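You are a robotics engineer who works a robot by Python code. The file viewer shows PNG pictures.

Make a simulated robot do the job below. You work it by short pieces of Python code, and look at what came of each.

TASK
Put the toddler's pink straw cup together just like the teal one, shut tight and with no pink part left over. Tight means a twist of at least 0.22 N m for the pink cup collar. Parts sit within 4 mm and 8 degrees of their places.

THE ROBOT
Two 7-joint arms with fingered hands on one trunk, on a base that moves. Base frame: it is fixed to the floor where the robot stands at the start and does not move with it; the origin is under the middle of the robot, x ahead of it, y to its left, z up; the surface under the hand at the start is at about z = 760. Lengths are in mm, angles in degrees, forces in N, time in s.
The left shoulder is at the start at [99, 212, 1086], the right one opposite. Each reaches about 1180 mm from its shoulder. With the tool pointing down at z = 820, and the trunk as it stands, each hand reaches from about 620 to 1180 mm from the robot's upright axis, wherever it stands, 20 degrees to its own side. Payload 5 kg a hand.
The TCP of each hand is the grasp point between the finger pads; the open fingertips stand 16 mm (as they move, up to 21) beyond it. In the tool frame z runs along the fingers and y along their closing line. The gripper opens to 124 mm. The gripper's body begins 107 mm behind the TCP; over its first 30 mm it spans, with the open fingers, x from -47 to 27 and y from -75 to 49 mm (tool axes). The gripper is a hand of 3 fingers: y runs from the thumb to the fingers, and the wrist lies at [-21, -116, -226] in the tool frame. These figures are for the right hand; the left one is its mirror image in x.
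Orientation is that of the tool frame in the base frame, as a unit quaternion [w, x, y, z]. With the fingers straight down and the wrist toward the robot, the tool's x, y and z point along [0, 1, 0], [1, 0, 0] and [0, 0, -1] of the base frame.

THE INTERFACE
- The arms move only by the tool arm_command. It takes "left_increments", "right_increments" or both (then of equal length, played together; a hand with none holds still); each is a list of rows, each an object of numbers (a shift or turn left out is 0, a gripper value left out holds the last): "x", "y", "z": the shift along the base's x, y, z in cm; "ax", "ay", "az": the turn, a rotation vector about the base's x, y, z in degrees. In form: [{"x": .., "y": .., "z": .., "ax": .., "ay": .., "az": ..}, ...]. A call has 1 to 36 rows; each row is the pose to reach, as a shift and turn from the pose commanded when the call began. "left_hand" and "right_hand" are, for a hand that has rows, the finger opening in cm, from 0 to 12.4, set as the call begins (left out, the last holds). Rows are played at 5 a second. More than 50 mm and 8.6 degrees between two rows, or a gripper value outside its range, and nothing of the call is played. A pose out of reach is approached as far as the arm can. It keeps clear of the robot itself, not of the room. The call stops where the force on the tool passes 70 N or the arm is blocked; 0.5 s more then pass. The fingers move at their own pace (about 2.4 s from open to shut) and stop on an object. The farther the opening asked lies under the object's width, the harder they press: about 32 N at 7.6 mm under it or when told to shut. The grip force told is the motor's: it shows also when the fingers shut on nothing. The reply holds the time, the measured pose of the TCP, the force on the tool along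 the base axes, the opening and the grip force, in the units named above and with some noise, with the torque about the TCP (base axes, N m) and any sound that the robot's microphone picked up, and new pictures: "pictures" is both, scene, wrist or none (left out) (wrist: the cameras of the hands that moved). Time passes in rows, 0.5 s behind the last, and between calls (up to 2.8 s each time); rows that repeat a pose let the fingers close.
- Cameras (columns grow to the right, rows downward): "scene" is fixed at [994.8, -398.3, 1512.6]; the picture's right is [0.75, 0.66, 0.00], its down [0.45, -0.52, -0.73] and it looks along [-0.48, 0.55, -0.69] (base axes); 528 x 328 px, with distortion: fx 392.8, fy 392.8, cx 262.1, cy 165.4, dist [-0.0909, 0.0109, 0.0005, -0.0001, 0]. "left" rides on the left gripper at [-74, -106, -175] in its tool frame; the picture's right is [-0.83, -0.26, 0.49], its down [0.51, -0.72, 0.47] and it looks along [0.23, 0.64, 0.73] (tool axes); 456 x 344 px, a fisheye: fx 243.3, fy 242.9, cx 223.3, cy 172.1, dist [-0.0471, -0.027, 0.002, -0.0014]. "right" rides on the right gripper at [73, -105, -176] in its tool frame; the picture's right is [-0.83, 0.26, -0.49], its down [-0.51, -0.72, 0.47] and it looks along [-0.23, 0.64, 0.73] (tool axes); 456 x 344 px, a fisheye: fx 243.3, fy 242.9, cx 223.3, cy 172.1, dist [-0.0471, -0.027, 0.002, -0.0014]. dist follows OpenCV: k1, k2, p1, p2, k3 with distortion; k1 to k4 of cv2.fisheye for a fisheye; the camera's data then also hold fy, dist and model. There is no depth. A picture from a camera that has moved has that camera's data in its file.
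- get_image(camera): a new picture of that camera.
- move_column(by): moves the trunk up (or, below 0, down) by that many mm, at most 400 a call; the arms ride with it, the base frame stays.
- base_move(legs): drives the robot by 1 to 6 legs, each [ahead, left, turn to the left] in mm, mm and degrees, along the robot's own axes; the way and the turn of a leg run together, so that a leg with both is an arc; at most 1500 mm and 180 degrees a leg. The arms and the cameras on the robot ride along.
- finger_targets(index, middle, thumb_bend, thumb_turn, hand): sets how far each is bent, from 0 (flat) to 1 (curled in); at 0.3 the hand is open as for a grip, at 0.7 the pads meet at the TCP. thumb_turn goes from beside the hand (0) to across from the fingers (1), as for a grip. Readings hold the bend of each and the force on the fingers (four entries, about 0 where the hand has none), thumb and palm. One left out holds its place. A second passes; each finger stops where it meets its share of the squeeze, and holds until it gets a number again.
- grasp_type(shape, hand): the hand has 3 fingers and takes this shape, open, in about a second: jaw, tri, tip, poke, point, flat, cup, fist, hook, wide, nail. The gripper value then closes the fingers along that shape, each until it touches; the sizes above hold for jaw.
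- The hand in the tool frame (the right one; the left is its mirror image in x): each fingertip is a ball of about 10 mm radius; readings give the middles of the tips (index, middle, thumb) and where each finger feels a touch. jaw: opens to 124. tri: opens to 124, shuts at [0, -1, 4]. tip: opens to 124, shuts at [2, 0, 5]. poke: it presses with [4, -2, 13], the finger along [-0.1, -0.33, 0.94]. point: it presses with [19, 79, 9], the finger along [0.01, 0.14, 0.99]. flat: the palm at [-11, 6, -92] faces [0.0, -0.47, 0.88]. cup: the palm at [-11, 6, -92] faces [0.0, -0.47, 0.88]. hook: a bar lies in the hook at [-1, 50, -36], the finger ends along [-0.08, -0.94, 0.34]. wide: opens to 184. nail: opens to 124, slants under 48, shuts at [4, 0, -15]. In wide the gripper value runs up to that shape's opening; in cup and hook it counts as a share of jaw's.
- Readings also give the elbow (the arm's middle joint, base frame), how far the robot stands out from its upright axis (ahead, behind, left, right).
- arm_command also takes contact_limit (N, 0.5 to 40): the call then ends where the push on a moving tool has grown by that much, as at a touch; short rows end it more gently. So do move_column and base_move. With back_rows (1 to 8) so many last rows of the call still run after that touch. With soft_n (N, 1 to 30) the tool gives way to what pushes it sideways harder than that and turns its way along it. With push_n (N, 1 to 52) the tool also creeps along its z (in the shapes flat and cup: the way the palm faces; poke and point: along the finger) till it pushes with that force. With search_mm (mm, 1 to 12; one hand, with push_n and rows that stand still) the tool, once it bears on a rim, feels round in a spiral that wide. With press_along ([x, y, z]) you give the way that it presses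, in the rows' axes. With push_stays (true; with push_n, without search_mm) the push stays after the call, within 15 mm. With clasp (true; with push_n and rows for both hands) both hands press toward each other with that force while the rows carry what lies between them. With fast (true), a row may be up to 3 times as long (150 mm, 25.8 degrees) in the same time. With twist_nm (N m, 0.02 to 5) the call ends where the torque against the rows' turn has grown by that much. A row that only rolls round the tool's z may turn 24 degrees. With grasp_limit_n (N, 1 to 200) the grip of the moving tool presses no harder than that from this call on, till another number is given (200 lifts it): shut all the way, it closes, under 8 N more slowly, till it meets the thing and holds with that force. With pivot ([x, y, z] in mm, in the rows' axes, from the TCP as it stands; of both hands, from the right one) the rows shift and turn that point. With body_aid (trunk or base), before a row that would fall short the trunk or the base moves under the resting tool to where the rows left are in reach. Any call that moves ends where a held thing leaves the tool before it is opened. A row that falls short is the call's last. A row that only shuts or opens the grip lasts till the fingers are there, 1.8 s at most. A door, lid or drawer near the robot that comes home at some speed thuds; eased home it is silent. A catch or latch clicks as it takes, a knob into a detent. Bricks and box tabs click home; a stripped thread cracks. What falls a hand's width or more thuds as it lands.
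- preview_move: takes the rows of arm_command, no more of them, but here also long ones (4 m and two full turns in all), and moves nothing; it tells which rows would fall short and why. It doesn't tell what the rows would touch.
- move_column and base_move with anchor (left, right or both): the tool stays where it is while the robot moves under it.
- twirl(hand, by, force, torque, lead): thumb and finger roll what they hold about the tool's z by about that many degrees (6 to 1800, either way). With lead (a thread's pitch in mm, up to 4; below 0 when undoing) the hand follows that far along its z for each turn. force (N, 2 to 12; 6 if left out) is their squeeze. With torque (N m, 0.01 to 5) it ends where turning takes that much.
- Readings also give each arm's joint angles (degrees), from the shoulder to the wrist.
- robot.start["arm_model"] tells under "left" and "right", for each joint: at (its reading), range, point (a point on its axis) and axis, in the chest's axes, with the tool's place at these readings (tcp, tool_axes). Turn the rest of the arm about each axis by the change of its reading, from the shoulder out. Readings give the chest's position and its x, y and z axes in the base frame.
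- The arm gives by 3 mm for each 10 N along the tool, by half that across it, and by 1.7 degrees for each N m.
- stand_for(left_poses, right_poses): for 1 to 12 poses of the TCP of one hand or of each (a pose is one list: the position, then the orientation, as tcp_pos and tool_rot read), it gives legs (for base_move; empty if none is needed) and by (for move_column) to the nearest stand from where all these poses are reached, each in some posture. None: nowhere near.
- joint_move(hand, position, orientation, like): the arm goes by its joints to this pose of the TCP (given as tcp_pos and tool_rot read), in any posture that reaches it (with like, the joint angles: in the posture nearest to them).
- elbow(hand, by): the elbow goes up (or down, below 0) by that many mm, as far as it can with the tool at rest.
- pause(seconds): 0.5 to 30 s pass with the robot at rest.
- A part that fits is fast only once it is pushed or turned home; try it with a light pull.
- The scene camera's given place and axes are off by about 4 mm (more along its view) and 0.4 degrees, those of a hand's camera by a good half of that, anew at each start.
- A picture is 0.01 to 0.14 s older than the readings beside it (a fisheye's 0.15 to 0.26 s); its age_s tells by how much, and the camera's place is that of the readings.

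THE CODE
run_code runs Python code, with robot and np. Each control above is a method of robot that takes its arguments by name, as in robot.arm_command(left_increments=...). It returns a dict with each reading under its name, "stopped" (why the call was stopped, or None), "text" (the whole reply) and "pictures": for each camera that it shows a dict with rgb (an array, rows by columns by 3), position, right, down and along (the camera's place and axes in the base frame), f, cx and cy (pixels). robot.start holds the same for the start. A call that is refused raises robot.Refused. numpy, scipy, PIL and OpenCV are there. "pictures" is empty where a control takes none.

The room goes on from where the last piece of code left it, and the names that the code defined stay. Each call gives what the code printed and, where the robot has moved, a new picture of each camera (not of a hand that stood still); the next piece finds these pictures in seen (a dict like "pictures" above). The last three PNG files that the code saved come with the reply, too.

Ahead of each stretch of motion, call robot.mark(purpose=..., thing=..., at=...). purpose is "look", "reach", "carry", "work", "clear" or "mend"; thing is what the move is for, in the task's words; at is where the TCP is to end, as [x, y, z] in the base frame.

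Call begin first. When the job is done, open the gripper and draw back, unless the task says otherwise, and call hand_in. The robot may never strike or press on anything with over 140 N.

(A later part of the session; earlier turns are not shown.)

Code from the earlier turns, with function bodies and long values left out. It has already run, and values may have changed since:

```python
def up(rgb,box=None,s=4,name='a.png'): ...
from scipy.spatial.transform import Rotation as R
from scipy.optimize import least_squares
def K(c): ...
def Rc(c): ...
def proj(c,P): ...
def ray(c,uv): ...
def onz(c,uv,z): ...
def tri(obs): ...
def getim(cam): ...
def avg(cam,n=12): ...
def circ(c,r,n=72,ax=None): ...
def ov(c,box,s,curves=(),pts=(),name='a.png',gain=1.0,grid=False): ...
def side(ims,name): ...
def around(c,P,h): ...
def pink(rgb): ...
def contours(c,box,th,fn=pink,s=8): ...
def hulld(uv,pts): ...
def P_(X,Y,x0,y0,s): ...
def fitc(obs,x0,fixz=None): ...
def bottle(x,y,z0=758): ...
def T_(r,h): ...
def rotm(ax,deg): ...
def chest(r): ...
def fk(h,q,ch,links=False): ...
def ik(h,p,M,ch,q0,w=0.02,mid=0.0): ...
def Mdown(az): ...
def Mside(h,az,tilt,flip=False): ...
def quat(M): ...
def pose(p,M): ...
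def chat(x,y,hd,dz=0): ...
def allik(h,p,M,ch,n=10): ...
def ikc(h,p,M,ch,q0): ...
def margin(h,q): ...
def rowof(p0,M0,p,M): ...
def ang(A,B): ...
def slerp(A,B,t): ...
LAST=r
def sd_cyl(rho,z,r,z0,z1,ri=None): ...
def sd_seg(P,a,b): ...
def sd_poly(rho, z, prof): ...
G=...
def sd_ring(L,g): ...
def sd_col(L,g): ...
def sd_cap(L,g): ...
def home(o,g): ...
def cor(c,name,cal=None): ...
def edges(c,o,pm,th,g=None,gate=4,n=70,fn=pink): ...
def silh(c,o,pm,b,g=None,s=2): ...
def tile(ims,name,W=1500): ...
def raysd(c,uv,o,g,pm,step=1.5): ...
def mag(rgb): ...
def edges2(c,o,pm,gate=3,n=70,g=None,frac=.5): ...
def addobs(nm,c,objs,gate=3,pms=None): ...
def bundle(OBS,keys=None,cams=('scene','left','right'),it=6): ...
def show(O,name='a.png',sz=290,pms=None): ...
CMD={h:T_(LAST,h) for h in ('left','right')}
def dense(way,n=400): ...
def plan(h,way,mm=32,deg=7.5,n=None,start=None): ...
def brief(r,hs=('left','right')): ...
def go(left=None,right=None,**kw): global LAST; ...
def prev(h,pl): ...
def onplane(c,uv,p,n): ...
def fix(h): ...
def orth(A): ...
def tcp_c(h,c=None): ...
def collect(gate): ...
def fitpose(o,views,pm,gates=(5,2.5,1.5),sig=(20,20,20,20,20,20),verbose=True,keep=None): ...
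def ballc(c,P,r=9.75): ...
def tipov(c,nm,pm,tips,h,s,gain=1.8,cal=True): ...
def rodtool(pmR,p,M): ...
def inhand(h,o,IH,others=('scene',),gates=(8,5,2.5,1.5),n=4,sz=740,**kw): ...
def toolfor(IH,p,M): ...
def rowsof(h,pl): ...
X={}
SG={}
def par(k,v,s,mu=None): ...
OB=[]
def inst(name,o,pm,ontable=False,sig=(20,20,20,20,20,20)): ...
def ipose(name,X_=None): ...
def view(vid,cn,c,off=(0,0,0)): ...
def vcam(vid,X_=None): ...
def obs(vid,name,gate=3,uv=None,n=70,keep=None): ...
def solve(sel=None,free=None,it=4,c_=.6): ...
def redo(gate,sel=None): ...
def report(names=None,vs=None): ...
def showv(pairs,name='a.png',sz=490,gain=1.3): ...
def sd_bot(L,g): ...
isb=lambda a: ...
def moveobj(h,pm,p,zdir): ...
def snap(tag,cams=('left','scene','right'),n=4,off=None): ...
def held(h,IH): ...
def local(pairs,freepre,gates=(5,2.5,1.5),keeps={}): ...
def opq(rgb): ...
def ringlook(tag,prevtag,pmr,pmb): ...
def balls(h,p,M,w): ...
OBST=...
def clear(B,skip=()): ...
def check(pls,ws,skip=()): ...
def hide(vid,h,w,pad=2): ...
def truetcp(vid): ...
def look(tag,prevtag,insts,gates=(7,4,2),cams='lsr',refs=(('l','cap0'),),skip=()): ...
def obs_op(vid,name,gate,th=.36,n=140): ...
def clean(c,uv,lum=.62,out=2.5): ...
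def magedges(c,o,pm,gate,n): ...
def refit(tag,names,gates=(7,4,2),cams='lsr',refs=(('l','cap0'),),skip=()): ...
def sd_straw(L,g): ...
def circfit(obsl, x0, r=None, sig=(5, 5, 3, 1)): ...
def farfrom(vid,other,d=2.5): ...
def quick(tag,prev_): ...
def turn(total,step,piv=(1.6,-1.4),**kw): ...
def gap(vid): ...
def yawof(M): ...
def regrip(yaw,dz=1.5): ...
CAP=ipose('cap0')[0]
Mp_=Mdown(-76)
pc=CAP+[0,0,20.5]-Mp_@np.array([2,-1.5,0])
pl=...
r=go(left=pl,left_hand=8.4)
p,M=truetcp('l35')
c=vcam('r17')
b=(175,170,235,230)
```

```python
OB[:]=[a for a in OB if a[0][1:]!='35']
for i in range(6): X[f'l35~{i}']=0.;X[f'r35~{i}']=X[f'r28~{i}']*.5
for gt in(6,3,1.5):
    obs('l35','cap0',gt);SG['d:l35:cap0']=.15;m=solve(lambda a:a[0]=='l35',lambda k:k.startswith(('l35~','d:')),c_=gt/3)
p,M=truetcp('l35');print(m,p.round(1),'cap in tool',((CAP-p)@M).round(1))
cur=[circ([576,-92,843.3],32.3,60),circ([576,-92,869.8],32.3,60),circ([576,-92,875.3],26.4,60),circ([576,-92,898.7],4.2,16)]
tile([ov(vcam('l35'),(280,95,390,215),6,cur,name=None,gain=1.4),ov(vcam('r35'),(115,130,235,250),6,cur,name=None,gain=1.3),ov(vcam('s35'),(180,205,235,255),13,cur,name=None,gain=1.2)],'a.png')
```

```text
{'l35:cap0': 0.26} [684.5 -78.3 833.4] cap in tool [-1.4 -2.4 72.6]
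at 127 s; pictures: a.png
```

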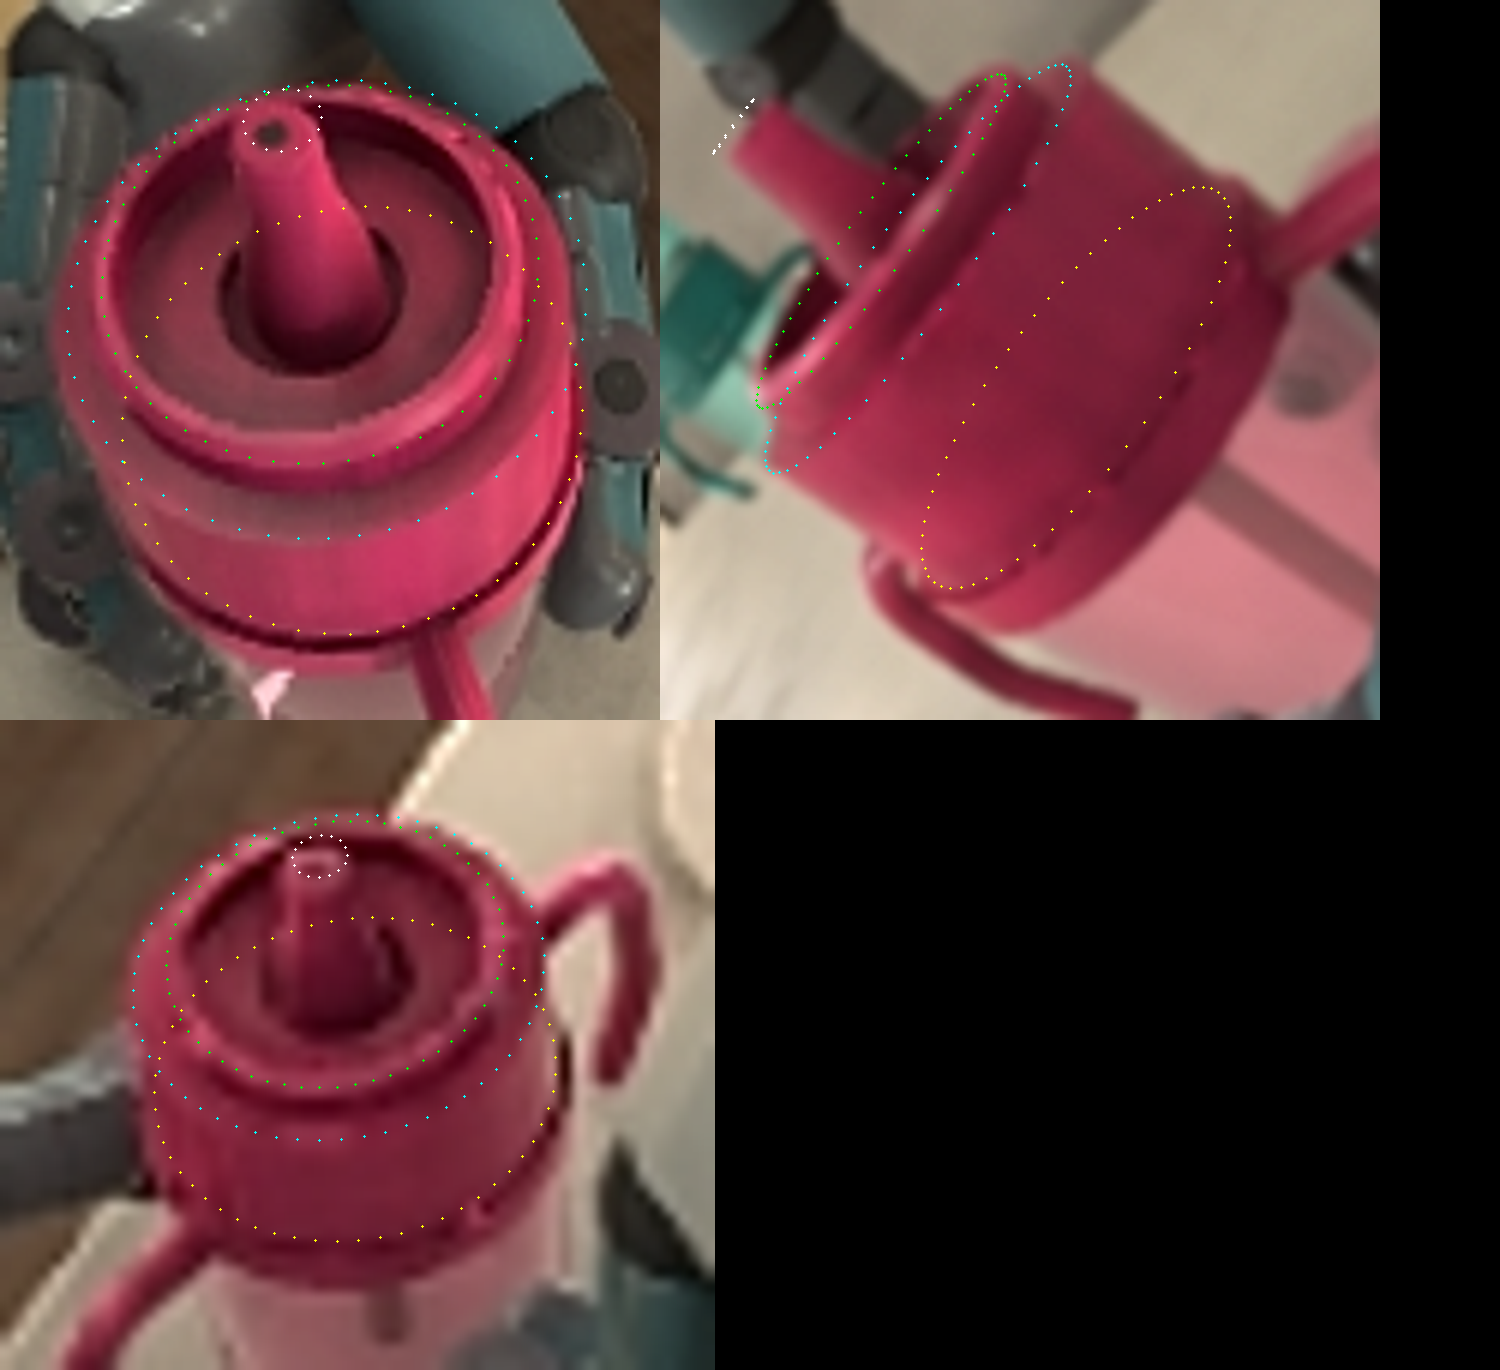

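```python
uvcap=[a for a in OB if a[:2]==('l35','cap0')][0][2]
top=np.array([P_(*q,280,95,6) for q in [(55,330),(75,430),(160,505),(300,545),(440,520),(530,440),(572,300),(548,190)]])
def res(x):
    Y=dict(X);Y.update({f'l35~{i}':x[i] for i in range(3)});c=vcam('l35',Y)
    a=raysd(c,uvcap,'cap',G,ipose('cap0'));P=onz(c,top,869.6)
    return np.r_[(a-x[3])*.5,(np.hypot(P[:,0]-576,P[:,1]+92.4)-32.3)*2,x[:3]/2,x[3]/.5]
f=least_squares(res,np.zeros(4),diff_step=None,jac='3-point');print(f.x.round(1),(f.fun[-12:-4]/2).round(1))
X.update({f'l35~{i}':f.x[i] for i in range(3)});p,M=truetcp('l35');print(p.round(1),'cap in tool',((CAP-p)@M).round(1))
CMD['left']=(p,M)
pc=CAP+[0,0,20.5]-Mp_@np.array([2,-1.5,0])
r=go(left=plan('left',[(pc+[0,0,25],Mp_),(pc,Mp_)],mm=11),left_hand=7.8,contact_limit=None) if False else go(left=plan('left',[(pc+[0,0,25],Mp_),(pc,Mp_)],mm=11),left_hand=7.8)
snap('36',n=3,off={'left':f.x[:3]})
for gt in(6,3,1.5):
    obs('l36','cap0',gt);m=solve(lambda a:a[0]=='l36',lambda k:k.startswith(('l36~',)),c_=gt/3)
p,M=truetcp('l36');print(m,p.round(1),'cap in tool',((CAP-p)@M).round(1))
showv([('l36',['cap0']),('s36',['cap0']),('r36',['cap0'])],sz=490)
```

```text
[ 2.7  1.7  5.4 -0.3] [ 0.6  1.1  0.   0.1  0.9  0.2 -0.6  0.7]
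[683.3 -78.5 834.2] cap in tool [-0.2 -2.4 73.4]
t 129.0 stopped: None
left [679.2 -77.4 774.2] err [-1.7  1.2 -7.1] 0.3 F [-0.6, -0.1, 0.9] T [0.01, -0.05, 0.03] w 77.3 g 0.0 ff [0.1, 0.3, 0.1, 0.1, 0.4, 0.1] q [115.4, 9.7, -78.8, 45.1, 102.8, -62.5, -48.8] el [284.6, 262.2, 1016.7]
left_touch : [None, [9.1, 48.4, 16.1], [-5.2, -56.1, 16.4]]
right_touch : [[8.9, 26.6, 3.0], [-15.0, 26.7, 2.8], [1.5, -31.9, 2.6]]
left joints allow a turn about the tool's z of : [20.0, -150.0]
{'l36:cap0': 0.22} [680.9 -77.7 777.4] cap in tool [ 1.7 -0.7 16.7]
at 129 s; pictures: scene, left, a.png
```

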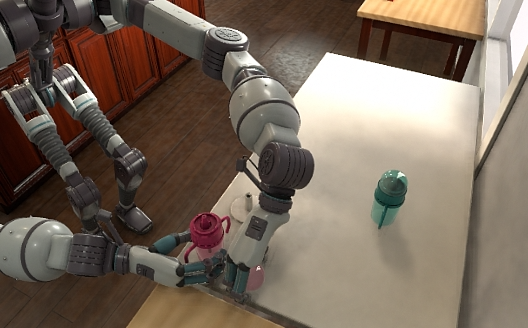

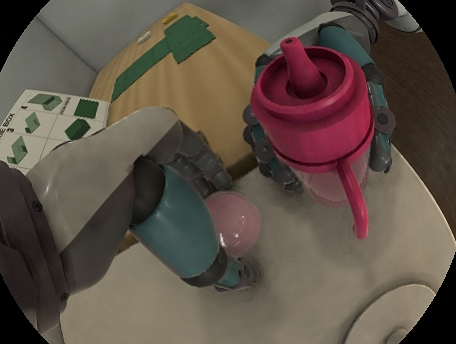

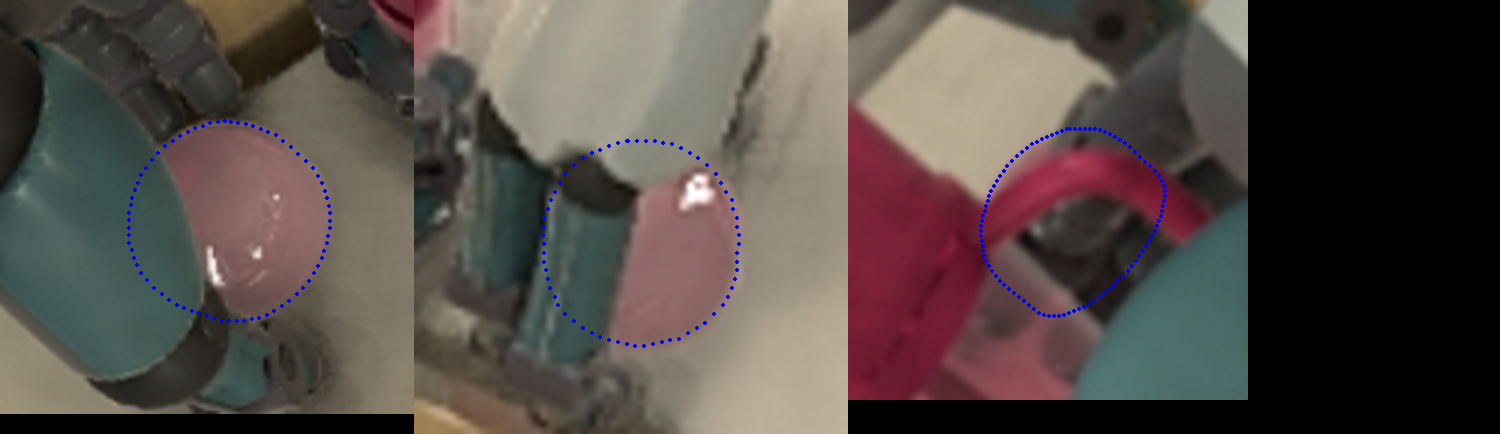

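```python
CMD['left']=(np.array([680.9,-77.7,777.1]),CMD['left'][1]);p,M=CMD['left']
r=go(left=[(p+[0,0,3.5],M)])
r=go(left=[CMD['left']]*2,left_hand=0.0,grasp_limit_n=15)
print(r['left_fingertips'])
look('37','36',dict(cap=('cap',(CAP,np.eye(3)),(2,2,.5,2,2,0))),gates=(5,3,1.5),cams='ls',refs=())
p,M=truetcp('l37');print('cap in tool',((ipose('cap37')[0]-p)@M).round(1))
showv([('l37',['cap37']),('s37',['cap37'])],sz=600)
```

```text
t 129.6 stopped: None
left [679.6 -78.  779.6] err [-1.3 -0.3 -1. ] 0.4 F [0.3, 0.5, 0.0] T [-0.01, 0.0, 0.01] w 77.9 g 0.2 ff [0.0, 0.0, 0.0, 0.1, 0.0, 0.0] q [115.6, 9.6, -78.7, 44.9, 102.8, -62.7, -48.7] el [287.3, 257.8, 1017.0]
right_touch : [[9.0, 27.3, 3.8], [-14.6, 26.7, 3.5], [0.8, -32.6, 3.4]]
left joints allow a turn about the tool's z of : [20.0, -150.0]
t 131.3 stopped: None
left [679.6 -77.9 779.4] err [-1.3 -0.2 -1.2] 0.3 F [-0.5, 0.6, -0.1] T [0.01, 0.02, 0.02] w 52.5 g 15.0 ff [10.2, 3.2, 0.1, 0.0, 13.7, 0.1] q [115.6, 9.6, -78.7, 44.9, 102.8, -62.7, -48.7] el [287.3, 257.8, 1017.0]
left_mean force : [-0.21, 0.03, -0.06]
left_touch : [[-7.8, 27.4, 5.1], [14.2, 26.2, 4.2], [1.6, -33.1, 1.9]]
right_mean force : [-0.22, 0.06, 0.2]
right_touch : [[9.8, 26.9, 4.1], [-15.2, 28.0, 3.2], [0.7, -32.4, 4.0]]
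left joints allow a turn about the tool's z of : [20.0, -150.0]
[[-7.5, 33.1, 4.7], [15.5, 32.9, 4.4], [0.2, -39.6, 3.3]]
{'l37:cap37': 0.17, 's37:cap37': 0.85}
cap37 [684.8 -76.  760.5] z [0.01  0.014 1.   ]
l true tcp [684.4 -79.5 780.7] off [5.5, -0.1, 1.9]
cap in tool [ 1.2 -3.4 20.2]
at 131 s; pictures: scene, left, a.png
```

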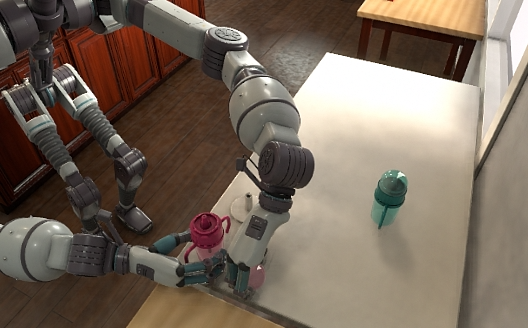

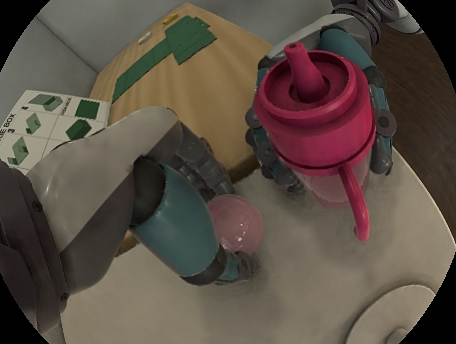

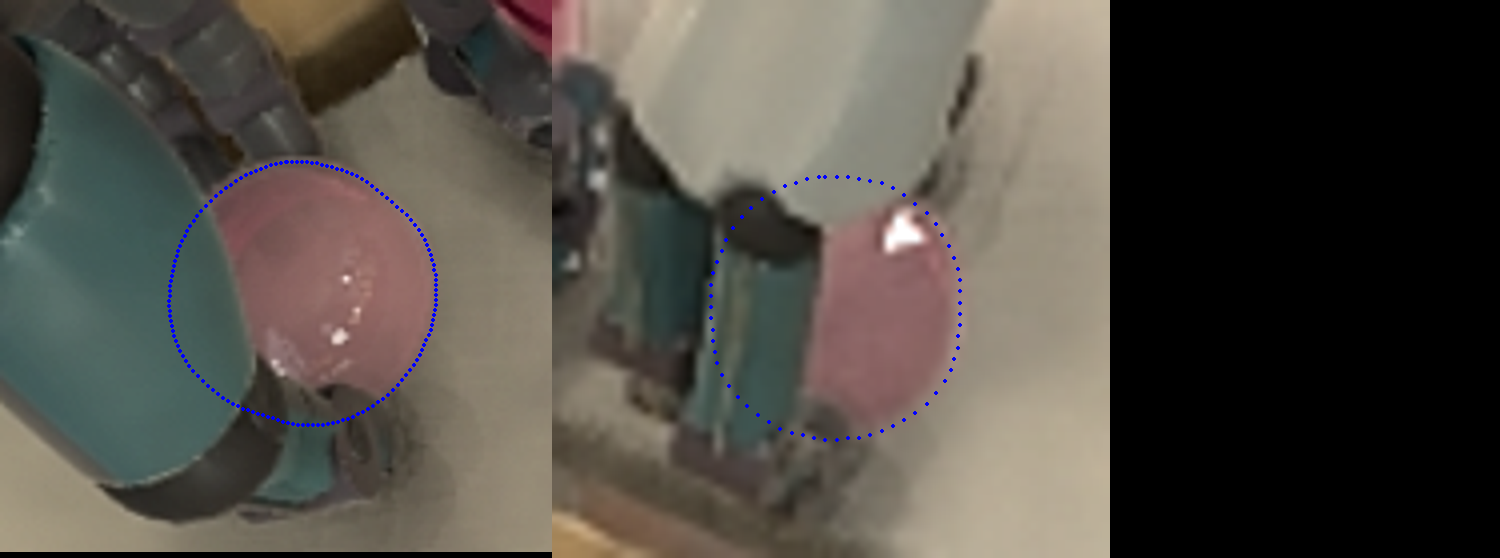

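```python
CMD['left']=(np.array([682.0,-78.5,780.7]),CMD['left'][1]);p,M=CMD['left']
IHp=(np.array([1.4,-2.8,20.0]),M.T@np.eye(3));AX=np.array([576,-92.4,0]);Mq_=Mdown(-66)
pq=AX+[0,0,882.5]-Mq_@IHp[0]
pl=plan('left',[(p+[0,0,60],M),((660,-82,915),slerp(M,Mq_,.4)),((615,-89,936),slerp(M,Mq_,.8)),(pq+[3,0,27],Mq_),(pq,Mq_)],mm=22)
print([(p_+M_@IHp[0]).round().tolist() for p_,M_ in pl]);prev('left',pl)
robot.mark(purpose='carry',thing='pink cap',at=(pq-[0,0,13]).round().tolist())
r=go(left=pl)
snap('38',n=4,off={'left':[3,1,2],'right':[X[f'r35~{i}'] for i in range(3)]})
cp=held('left',IHp)[0]
cur=[circ([576,-92.4,869.6],32.3,60),circ([576,-92.4,875.1],26.4,60),circ(cp,29.6,60)]
tile([ov(vcam('l38'),(190,170,305,285),6,cur,name=None,gain=1.5),ov(vcam('r38'),(95,100,225,230),6,cur,name=None,gain=1.3),ov(vcam('s38'),(180,195,235,250),12,cur,name=None,gain=1.2)],'a.png')
tile([ov(vcam('l38'),(190,170,305,285),6,name=None,gain=1.6),ov(vcam('r38'),(95,100,225,230),6,name=None,gain=1.4)],'b.png')
```

```text
[[683.0, -75.0, 768.0], [683.0, -75.0, 783.0], [683.0, -75.0, 804.0], [683.0, -75.0, 825.0], [680.0, -76.0, 846.0], [675.0, -77.0, 866.0], [666.0, -78.0, 886.0], [653.0, -80.0, 902.0], [635.0, -83.0, 912.0], [614.0, -86.0, 916.0], [594.0, -90.0, 914.0], [578.0, -92.0, 905.0], [576.0, -92.0, 890.0], [576.0, -92.0, 882.0]]
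every row is in reach
t 134.5 stopped: None
left [571.4 -95.1 901.4] err [-4.5  0.4 -1.1] 0.2 F [0.4, 0.4, -0.6] T [-0.01, 0.02, 0.02] w 50.5 g 14.5 ff [10.9, 3.8, 0.0, 0.1, 15.1, 0.1] q [125.2, 22.6, -84.5, 79.2, 95.2, -58.6, -11.6] el [268.8, 366.2, 1091.5]
left_touch : [[-8.0, 26.8, 4.9], [13.9, 25.6, 4.9], [-1.5, -31.8, 2.6]]
right_touch : [[9.3, 26.9, 3.7], [-14.9, 27.2, 3.8], [0.7, -32.1, 3.8]]
left joints allow a turn about the tool's z of : [90.0, -190.0]
at 135 s; pictures: scene, left, a.png, b.png
```

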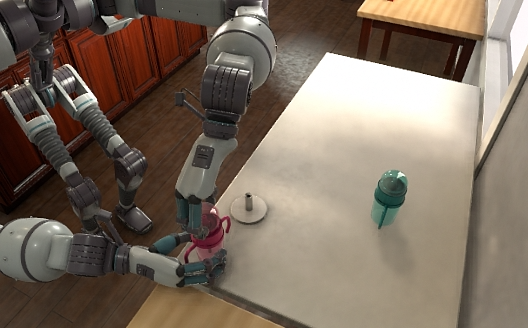

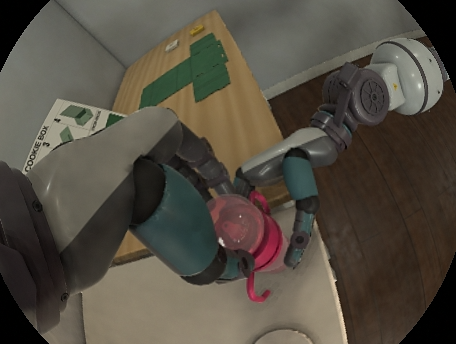

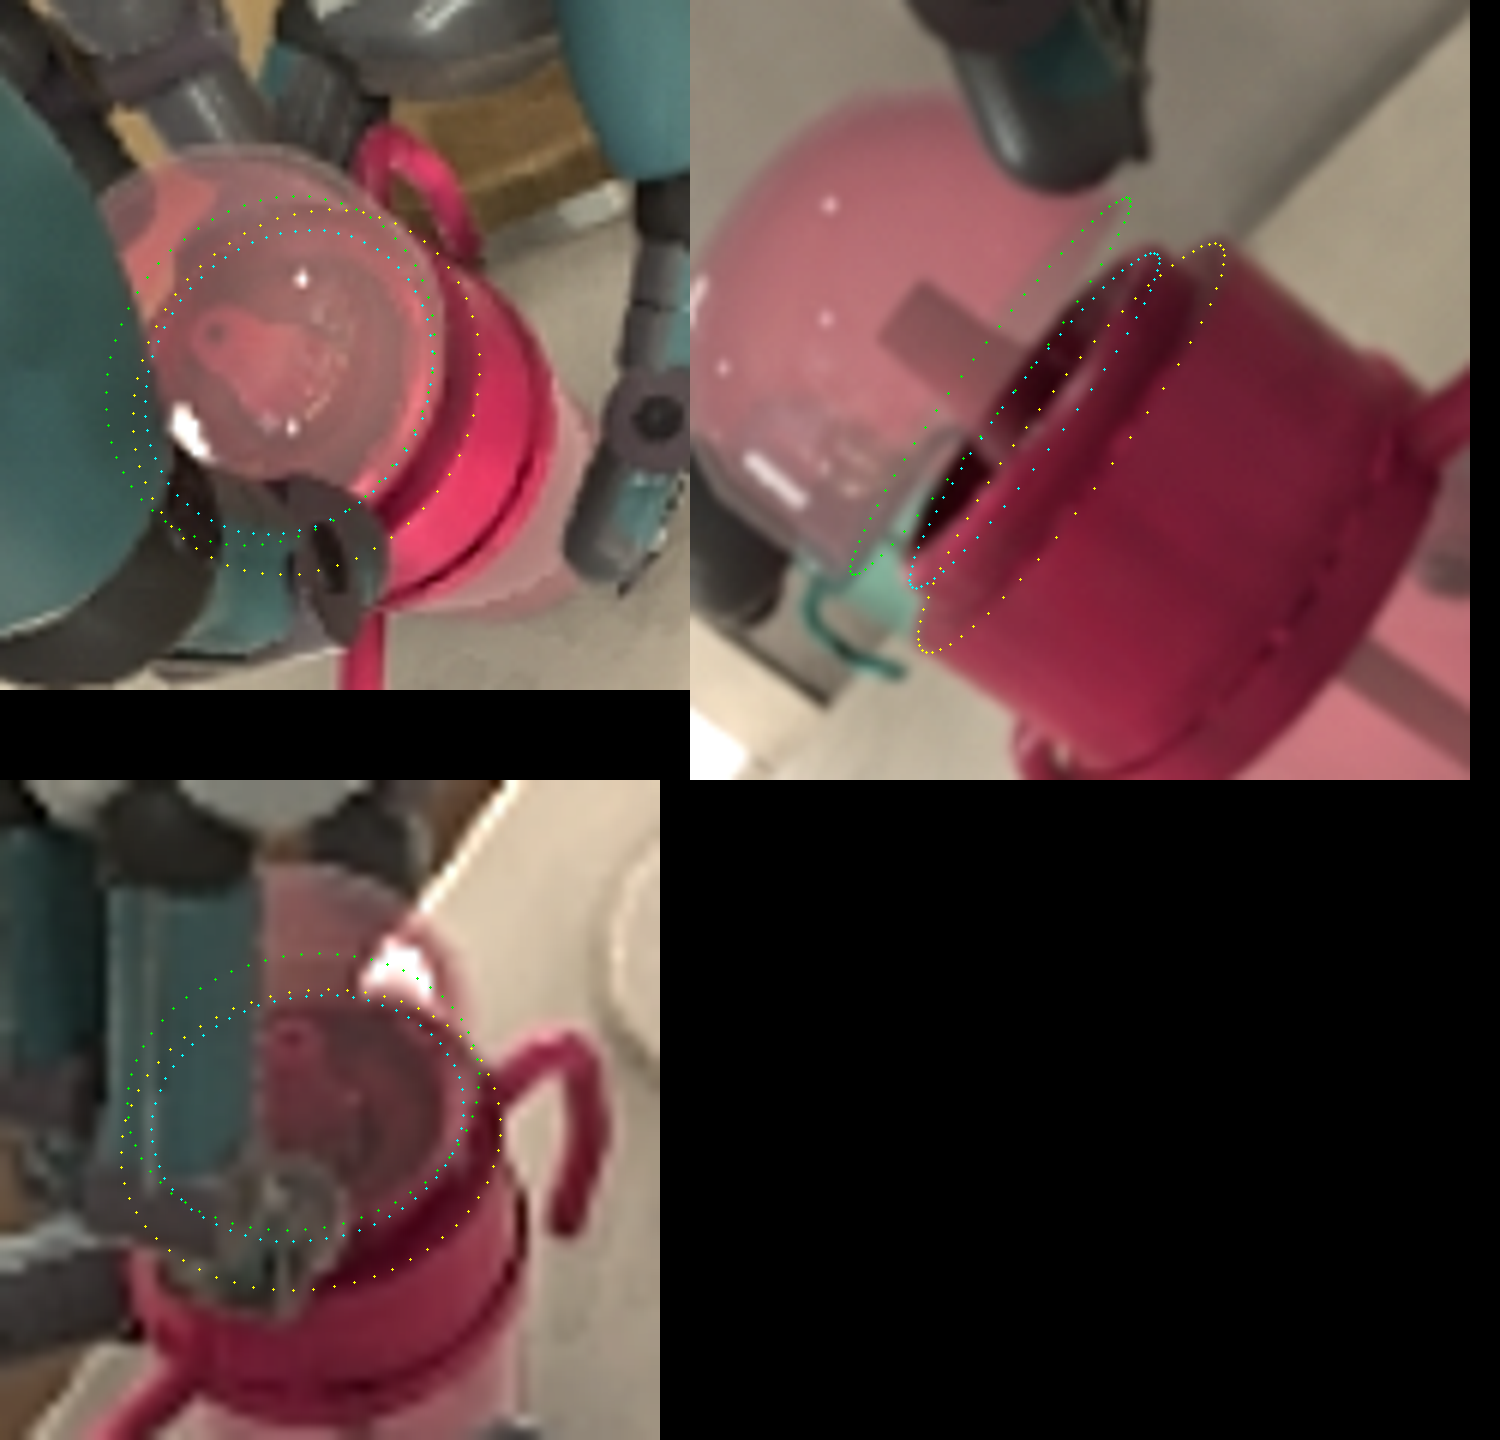

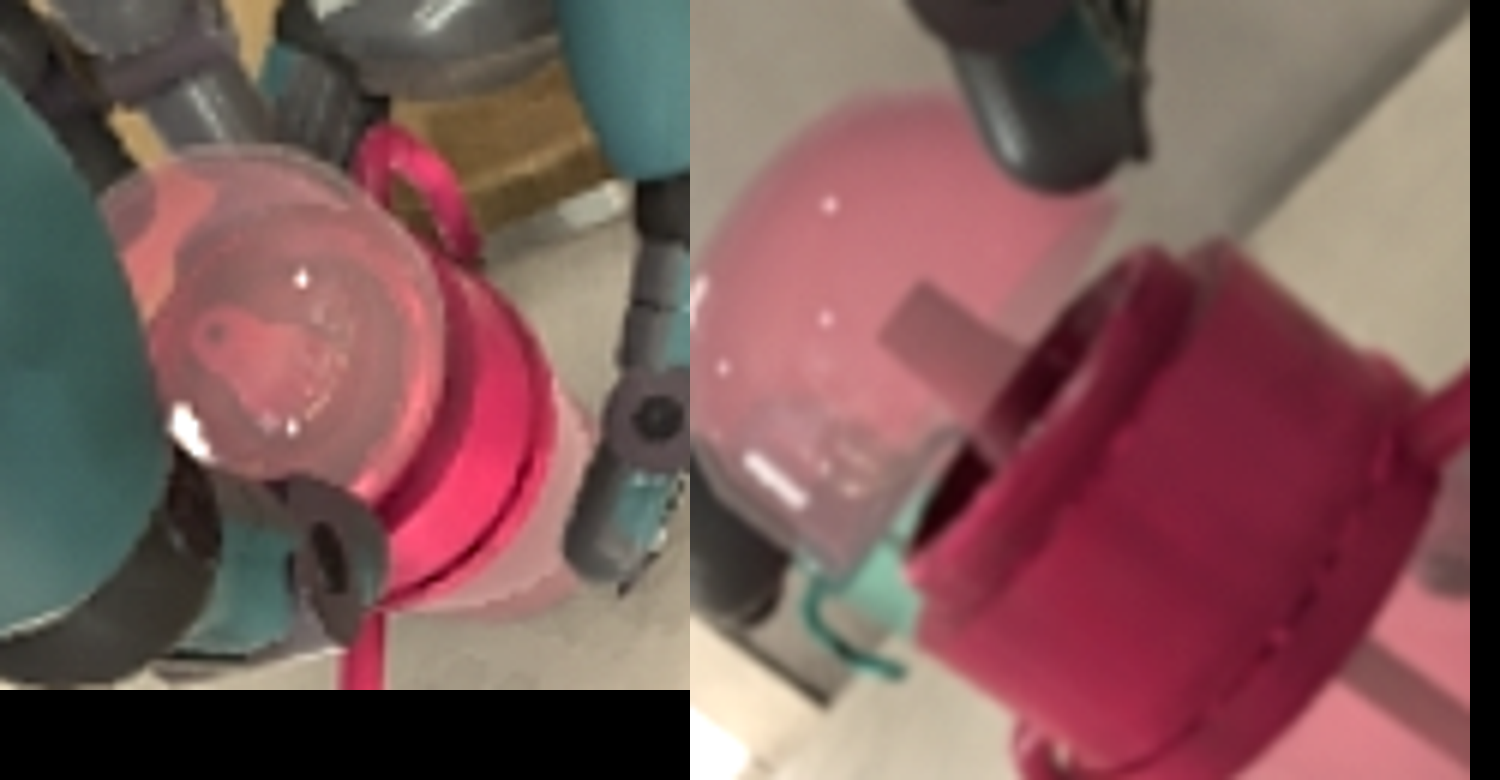

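```python
L_=lambda a:np.array([P_(*q,190,170,6) for q in a]);R_=lambda a:np.array([P_(q[0]-690,q[1],95,100,6) for q in a]);S_=lambda a:np.array([P_(q[0],q[1]-780,180,195,12) for q in a])
capP={'l38':L_([(420,265),(438,305),(444,360),(435,420),(405,475),(385,497),(110,200),(160,165),(220,146),(280,148),(330,168),(385,220)]),
 'r38':R_([(1118,200),(965,100),(910,90),(850,103),(790,148),(740,210),(705,275),(720,495),(770,535),(838,588),(900,530),(980,425)]),
 's38':S_([(270,862),(340,872),(400,897),(450,950),(475,1010),(487,1065)])}
colS={'r38':R_([(1228,238),(1290,292),(1350,345),(917,640),(970,680),(1020,715),(1150,245),(905,572)])}
colTop=L_([(462,285),(478,330),(478,380),(462,440),(430,490),(395,520)]);tipP={'l38':L_([(214,333)]),'s38':S_([(290,1036)]),'r38':R_([(899,307)])}
def res(x):
    Y=dict(X);Y.update({f'l38~{i}':x[i] for i in range(3)});Y.update({f'r38~{i}':x[3+i] for i in range(3)});C={v:vcam(v,Y) for v in capP}
    col=(np.array([x[6],x[7],843.1]),np.eye(3));cap=(x[8:11],R.from_rotvec(np.radians([x[11],x[12],0])).as_matrix());g=dict(G,cap_h=x[13],cap_r=x[14]);o=[]
    for v in capP: o+=list(raysd(C[v],capP[v],'cap',g,cap,1.0)*(2 if v=='s38' else 1))+list((proj(C[v],[x[6],x[7],897.5])-tipP[v]).ravel()*1.5)
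    o+=list(raysd(C['r38'],colS['r38'],'col',G,col,1.0));P=onz(C['l38'],colTop,869.6);o+=list(np.hypot(P[:,0]-x[6],P[:,1]-x[7])-32.3)
    return np.r_[o,(x[:3]-[3,1,2])/4,(x[3:6]-[1,-1,0])/4,x[11:13]/2,(x[13]-37)/3,(x[14]-29.6)]
x0=np.r_[3,1,2,1,-1,.3,576,-92.4,575,-91.5,882.5,.1,.1,37,29.6]
def gn(res,x,it=8,e=.1):
    for _ in range(it):
        r0=res(x);J=np.array([(res(x+e*k)-res(x-e*k))/(2*e) for k in np.eye(len(x))]).T;x=x-np.linalg.lstsq(J,r0,rcond=None)[0]
    return x,res(x)
x,rr=gn(res,x0);print(x.round(1),rr.round(1));DL=np.r_[x[6:8]-x[8:10],869.6-x[10]];print('shift',DL.round(1))
```

```text
[ 4.200e+00  3.000e-01  2.100e+00  2.800e+00 -1.600e+00 -0.000e+00
  5.774e+02 -9.420e+01  5.758e+02 -9.260e+01  8.833e+02 -5.000e-01
 -1.000e+00  3.790e+01  3.030e+01] [-0.8 -0.5 -0.2  0.5  0.6  0.5 -0.5 -0.2  0.1  0.8  0.6 -0.4  0.2 -0.3
  0.  -1.1  0.5  1.5  0.5 -0.8 -0.5  0.1 -0.5  0.2 -0.1 -0.1 -1.3 -0.9
  0.5 -0.6 -0.9 -0.5  0.3  1.1  0.2  0.8  0.5  0.1 -0.3  0.5  0.1  0.3
  0.4  1.  -0.   0.3  0.  -0.  -0.3 -1.   0.3 -0.2  0.   0.5 -0.1 -0.
 -0.3 -0.5  0.3  0.7]
shift [  1.6  -1.6 -13.7]
at 135 s; pictures: none, as the robot has not moved
```

```python
p,M=CMD['left'];z38=LAST['left_tcp_pos'][2]
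r=go(left=plan('left',[(p+[1.6,-1.6,-4],M),(p+[1.6,-1.6,-15],M)],mm=2.5),contact_limit=3.0)
print('went down',z38-r['left_tcp_pos'][2],r['right_contact_force'])
def quick2(tag):
    snap(tag,n=3,off={'left':x[:3],'right':x[3:6]})
    tile([ov(vcam('l'+tag),(190,170,305,285),6,name=None,gain=1.6),ov(vcam('r'+tag),(95,100,225,230),6,name=None,gain=1.4)],'a.png')
quick2('39')
```

```text
t 136.9 stopped: stopped in row 9 (left hand): the force on the tool changed by as much as was asked; the commanded pose now lies on the row's line, as far along as the tool got
left [575.3 -96.8 889. ] err [0. 0. 0.] 0.0 F [0.4, 0.1, 1.7] T [0.02, 0.01, 0.0] w 51.2 g 14.3 ff [11.5, 4.9, 0.1, 0.0, 15.8, 0.1] q [124.7, 22.3, -85.6, 78.6, 95.4, -57.4, -12.1] el [272.3, 358.7, 1088.8]
left_touch : [[-6.4, 25.5, 5.5], [13.2, 24.8, 4.1], [0.9, -33.0, 2.4]]
right_touch : [[7.0, 27.0, 2.6], [-14.9, 26.5, 3.2], [0.8, -32.3, 1.5]]
left joints allow a turn about the tool's z of : [90.0, -190.0]
stopped in row 9 (left hand) : the force on the tool changed by as much as was asked; the commanded pose now lies on the row's line, as far along as the tool got
went down 12.399999999999977 [-0.2, 0.9, -0.4]
at 137 s; pictures: scene, left, a.png
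```

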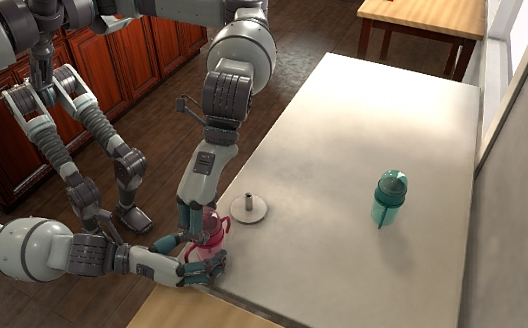

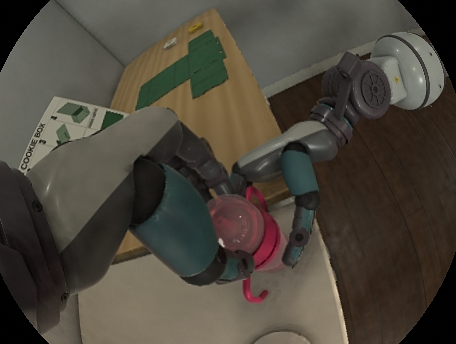

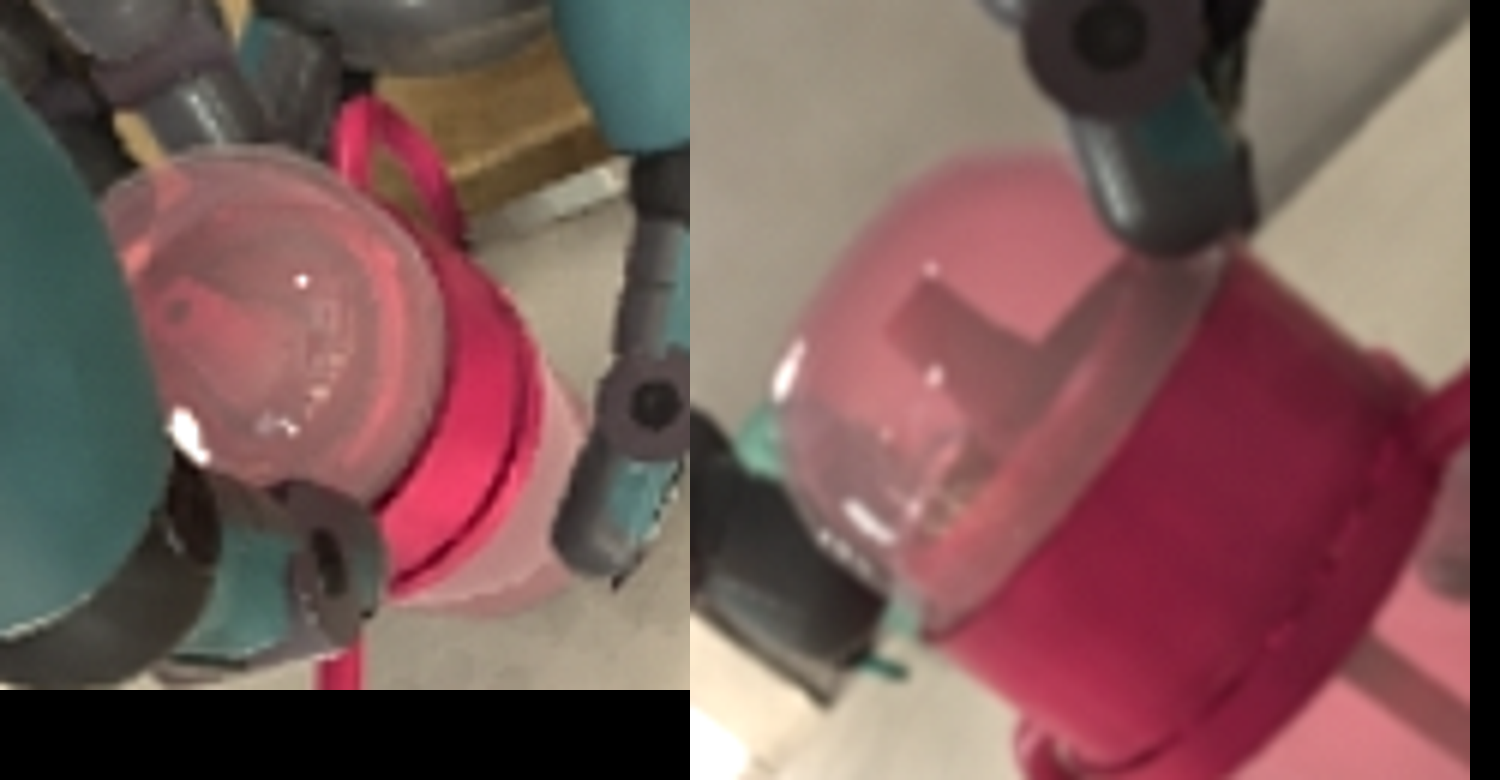

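```python
robot.mark(purpose='work',thing='pink cap: press it home',at=(CMD['left'][0]-[0,0,2]).round().tolist())
r=go(left=[CMD['left']]*6,push_n=18,grasp_limit_n=22)
print([l for l in r['text'].split('\n') if not l.startswith(('left_','right_','chest','robot x','stands','trunk'))])
quick2('40')
```

```text
t 138.2 stopped: None
left [574.  -97.  886.6] err [0. 0. 0.] 0.0 F [-2.4, 1.9, 17.7] T [0.11, 0.06, 0.08] w 51.6 g 22.8 ff [15.3, 6.8, 0.1, 0.0, 24.6, 0.0] q [124.4, 22.3, -85.4, 78.6, 95.0, -57.2, -12.0] el [271.7, 359.2, 1085.9]
left_mean force : [-2.02, 1.06, 13.05]
left_touch : [[-8.2, 25.6, 5.6], [13.1, 24.7, 3.9], [0.0, -33.3, 3.8]]
right_mean force : [1.4, -0.26, -0.17]
right_touch : [[7.3, 28.8, 2.7], [-14.2, 27.0, 3.5], [0.7, -31.9, 2.3]]
left joints allow a turn about the tool's z of : [90.0, -190.0]
heard : snap
['t: 138.2', "left joints allow a turn about the tool's z of: [90.0, -190.0]", 'heard: snap']
at 138 s; pictures: scene, a.png
```

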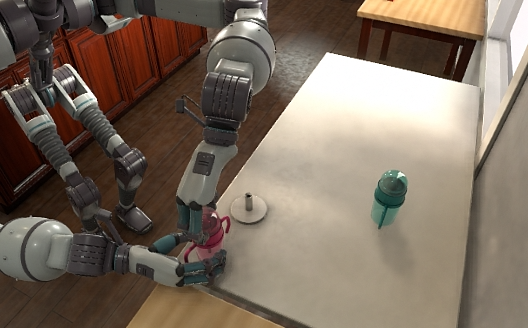

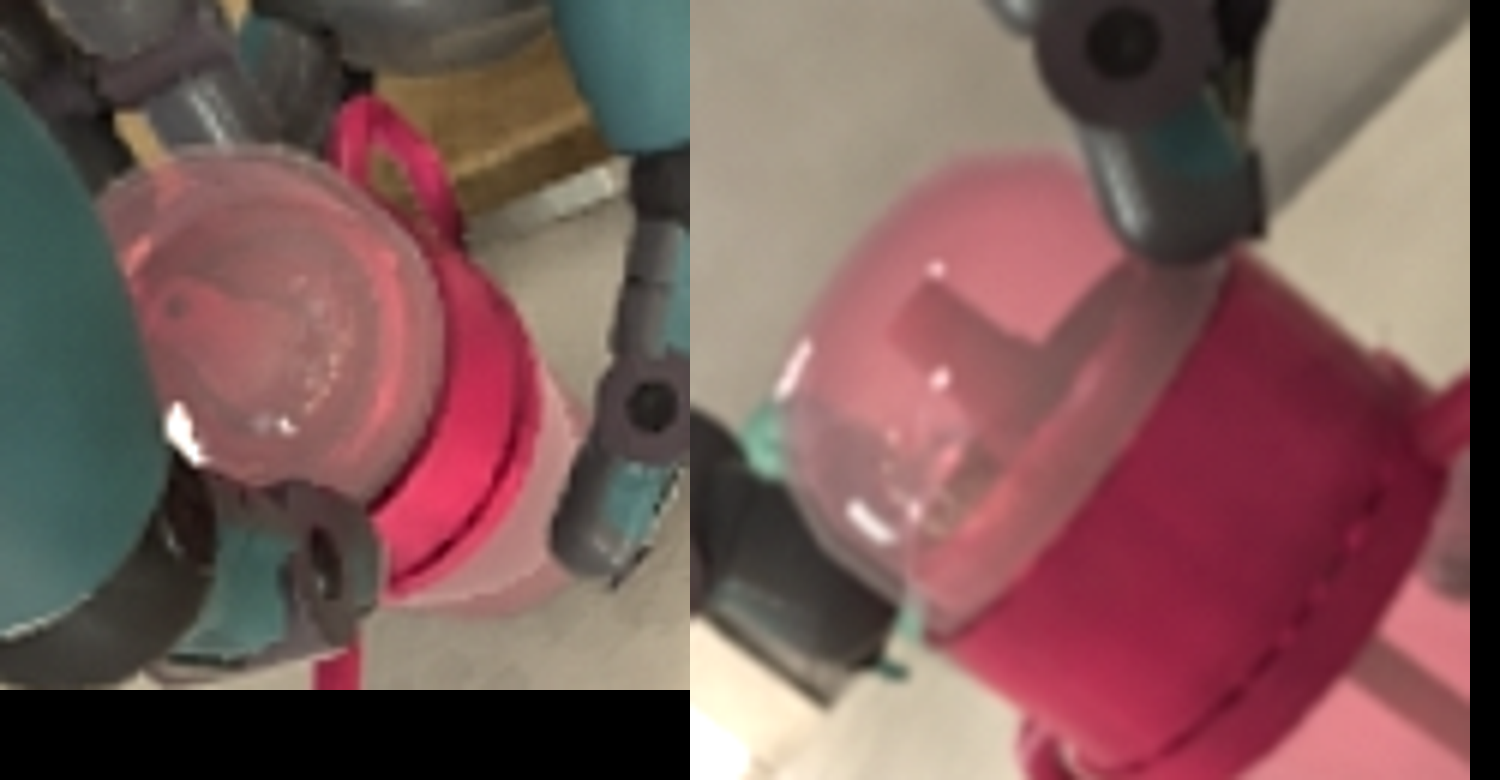

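```python
p0,M0=CMD['left']
pl=[(p0+[0,0,3],M0),(p0+[0,0,6],M0),(p0+[0,0,9],M0)]
end=p0+np.array([-45,110,125.])
pl+=plan('left',[(p0+[0,0,65],M0),(end,M0)],start=pl[-1])
for p,M in pl: print(np.round(p))
prev('left',pl)
robot.mark(purpose='clear',thing='pink cup cap',at=[float(x) for x in end])
r=go(left=pl,left_hand=8.4)
print(r.get('heard'), r['right_contact_force'], r['right_width'])
```

```text
[574. -97. 890.]
[574. -97. 893.]
[574. -97. 896.]
[574. -97. 905.]
[574. -97. 925.]
[574. -97. 953.]
[569. -85. 977.]
[560. -63. 993.]
[ 550.  -39. 1003.]
[ 540.  -14. 1009.]
[ 533.    4. 1011.]
[ 529.   13. 1012.]
every row is in reach
t 141.1 stopped: None
left [ 530.3   10.8 1001.1] err [  1.3  -2.2 -10.5] 0.2 F [0.5, 0.2, 0.1] T [-0.03, -0.01, 0.02] w 82.2 g 0.0 ff [0.0, 0.0, 0.0, 0.1, 0.0, 0.0] q [130.6, 34.9, -80.8, 89.4, 100.9, -65.7, -12.0] el [224.5, 458.7, 1133.7]
right_touch : [[9.2, 27.4, 2.2], [-15.0, 27.1, 3.4], [0.7, -31.5, 2.4]]
left joints allow a turn about the tool's z of : [140.0, -200.0]
None [0.9, 0.2, -0.2] 49.6
at 141 s; pictures: scene, left
```

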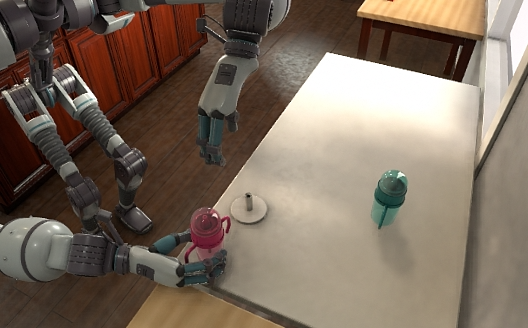

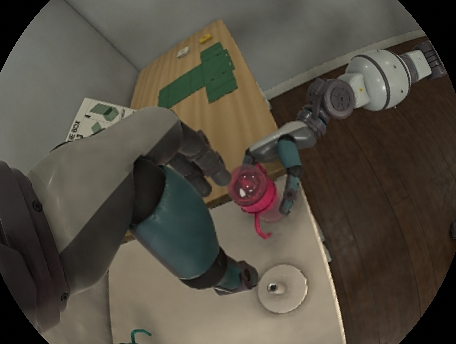

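```python
p0,M0=CMD['right']
z=M0[:,2]
a=p0-z*110
end=p0-z*150+np.array([-10,-10,45.])
pl=[(p0,M0),(p0,M0),(p0,M0)]+plan('right',[(a,M0),(end,M0)],mm=26)
for p,M in pl: print(np.round(p))
prev('right',pl)
robot.mark(purpose='clear',thing='pink cup',at=[float(x) for x in end])
r=go(right=pl,right_hand=9.0)
print(r.get('heard'))
```

```text
[579. -92. 798.]
[579. -92. 798.]
[579. -92. 798.]
[ 578. -100.  798.]
[ 576. -115.  799.]
[ 572. -138.  802.]
[ 568. -160.  807.]
[ 564. -181.  814.]
[ 559. -202.  823.]
[ 554. -219.  836.]
[ 549. -234.  854.]
[ 545. -242.  867.]
[ 543. -246.  874.]
every row is in reach
t 145.4 stopped: None
right [ 541.6 -243.8  873.1] err [-1.5  2.3 -0.6] 1.2 F [-0.5, 0.4, 0.2] T [-0.04, 0.02, -0.02] w 90.2 g 0.0 ff [0.0, 0.0, 0.0, 0.0, 0.0, 0.0] q [57.4, 48.6, -16.8, 100.9, -85.6, 32.7, -137.2] el [-29.1, -564.3, 804.3]
right joints allow a turn about the tool's z of : [360.0, -20.0]
None
at 145 s; pictures: scene, right
```

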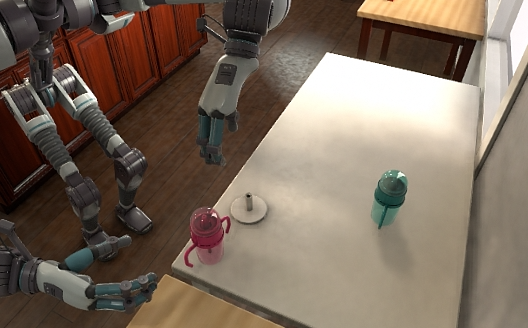

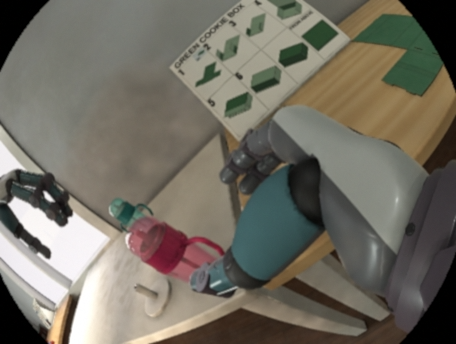

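```python
from PIL import Image
def _a(cam,n=6):
    ims=[]
    for i in range(n):
        g=getim(cam)
        ims.append((g['rgb'] if isinstance(g,dict) else g).astype(float))
    return np.mean(ims,0).astype(np.uint8)
s=_a('scene');ri=_a('right');le=_a('left')
A=Image.fromarray(s).crop((170,190,250,280)).resize((640,720),Image.LANCZOS)
B=Image.fromarray(s).crop((350,155,430,245)).resize((640,720),Image.LANCZOS)
C=Image.new('RGB',(1280,720));C.paste(A,(0,0));C.paste(B,(640,0));C.save('a.png')
Image.fromarray(ri).crop((95,185,245,325)).resize((900,840),Image.LANCZOS).save('b.png')
Image.fromarray(le).crop((205,140,325,270)).resize((840,910),Image.LANCZOS).save('c.png')
```

```text
at 145 s; pictures: a.png, b.png, c.png
```

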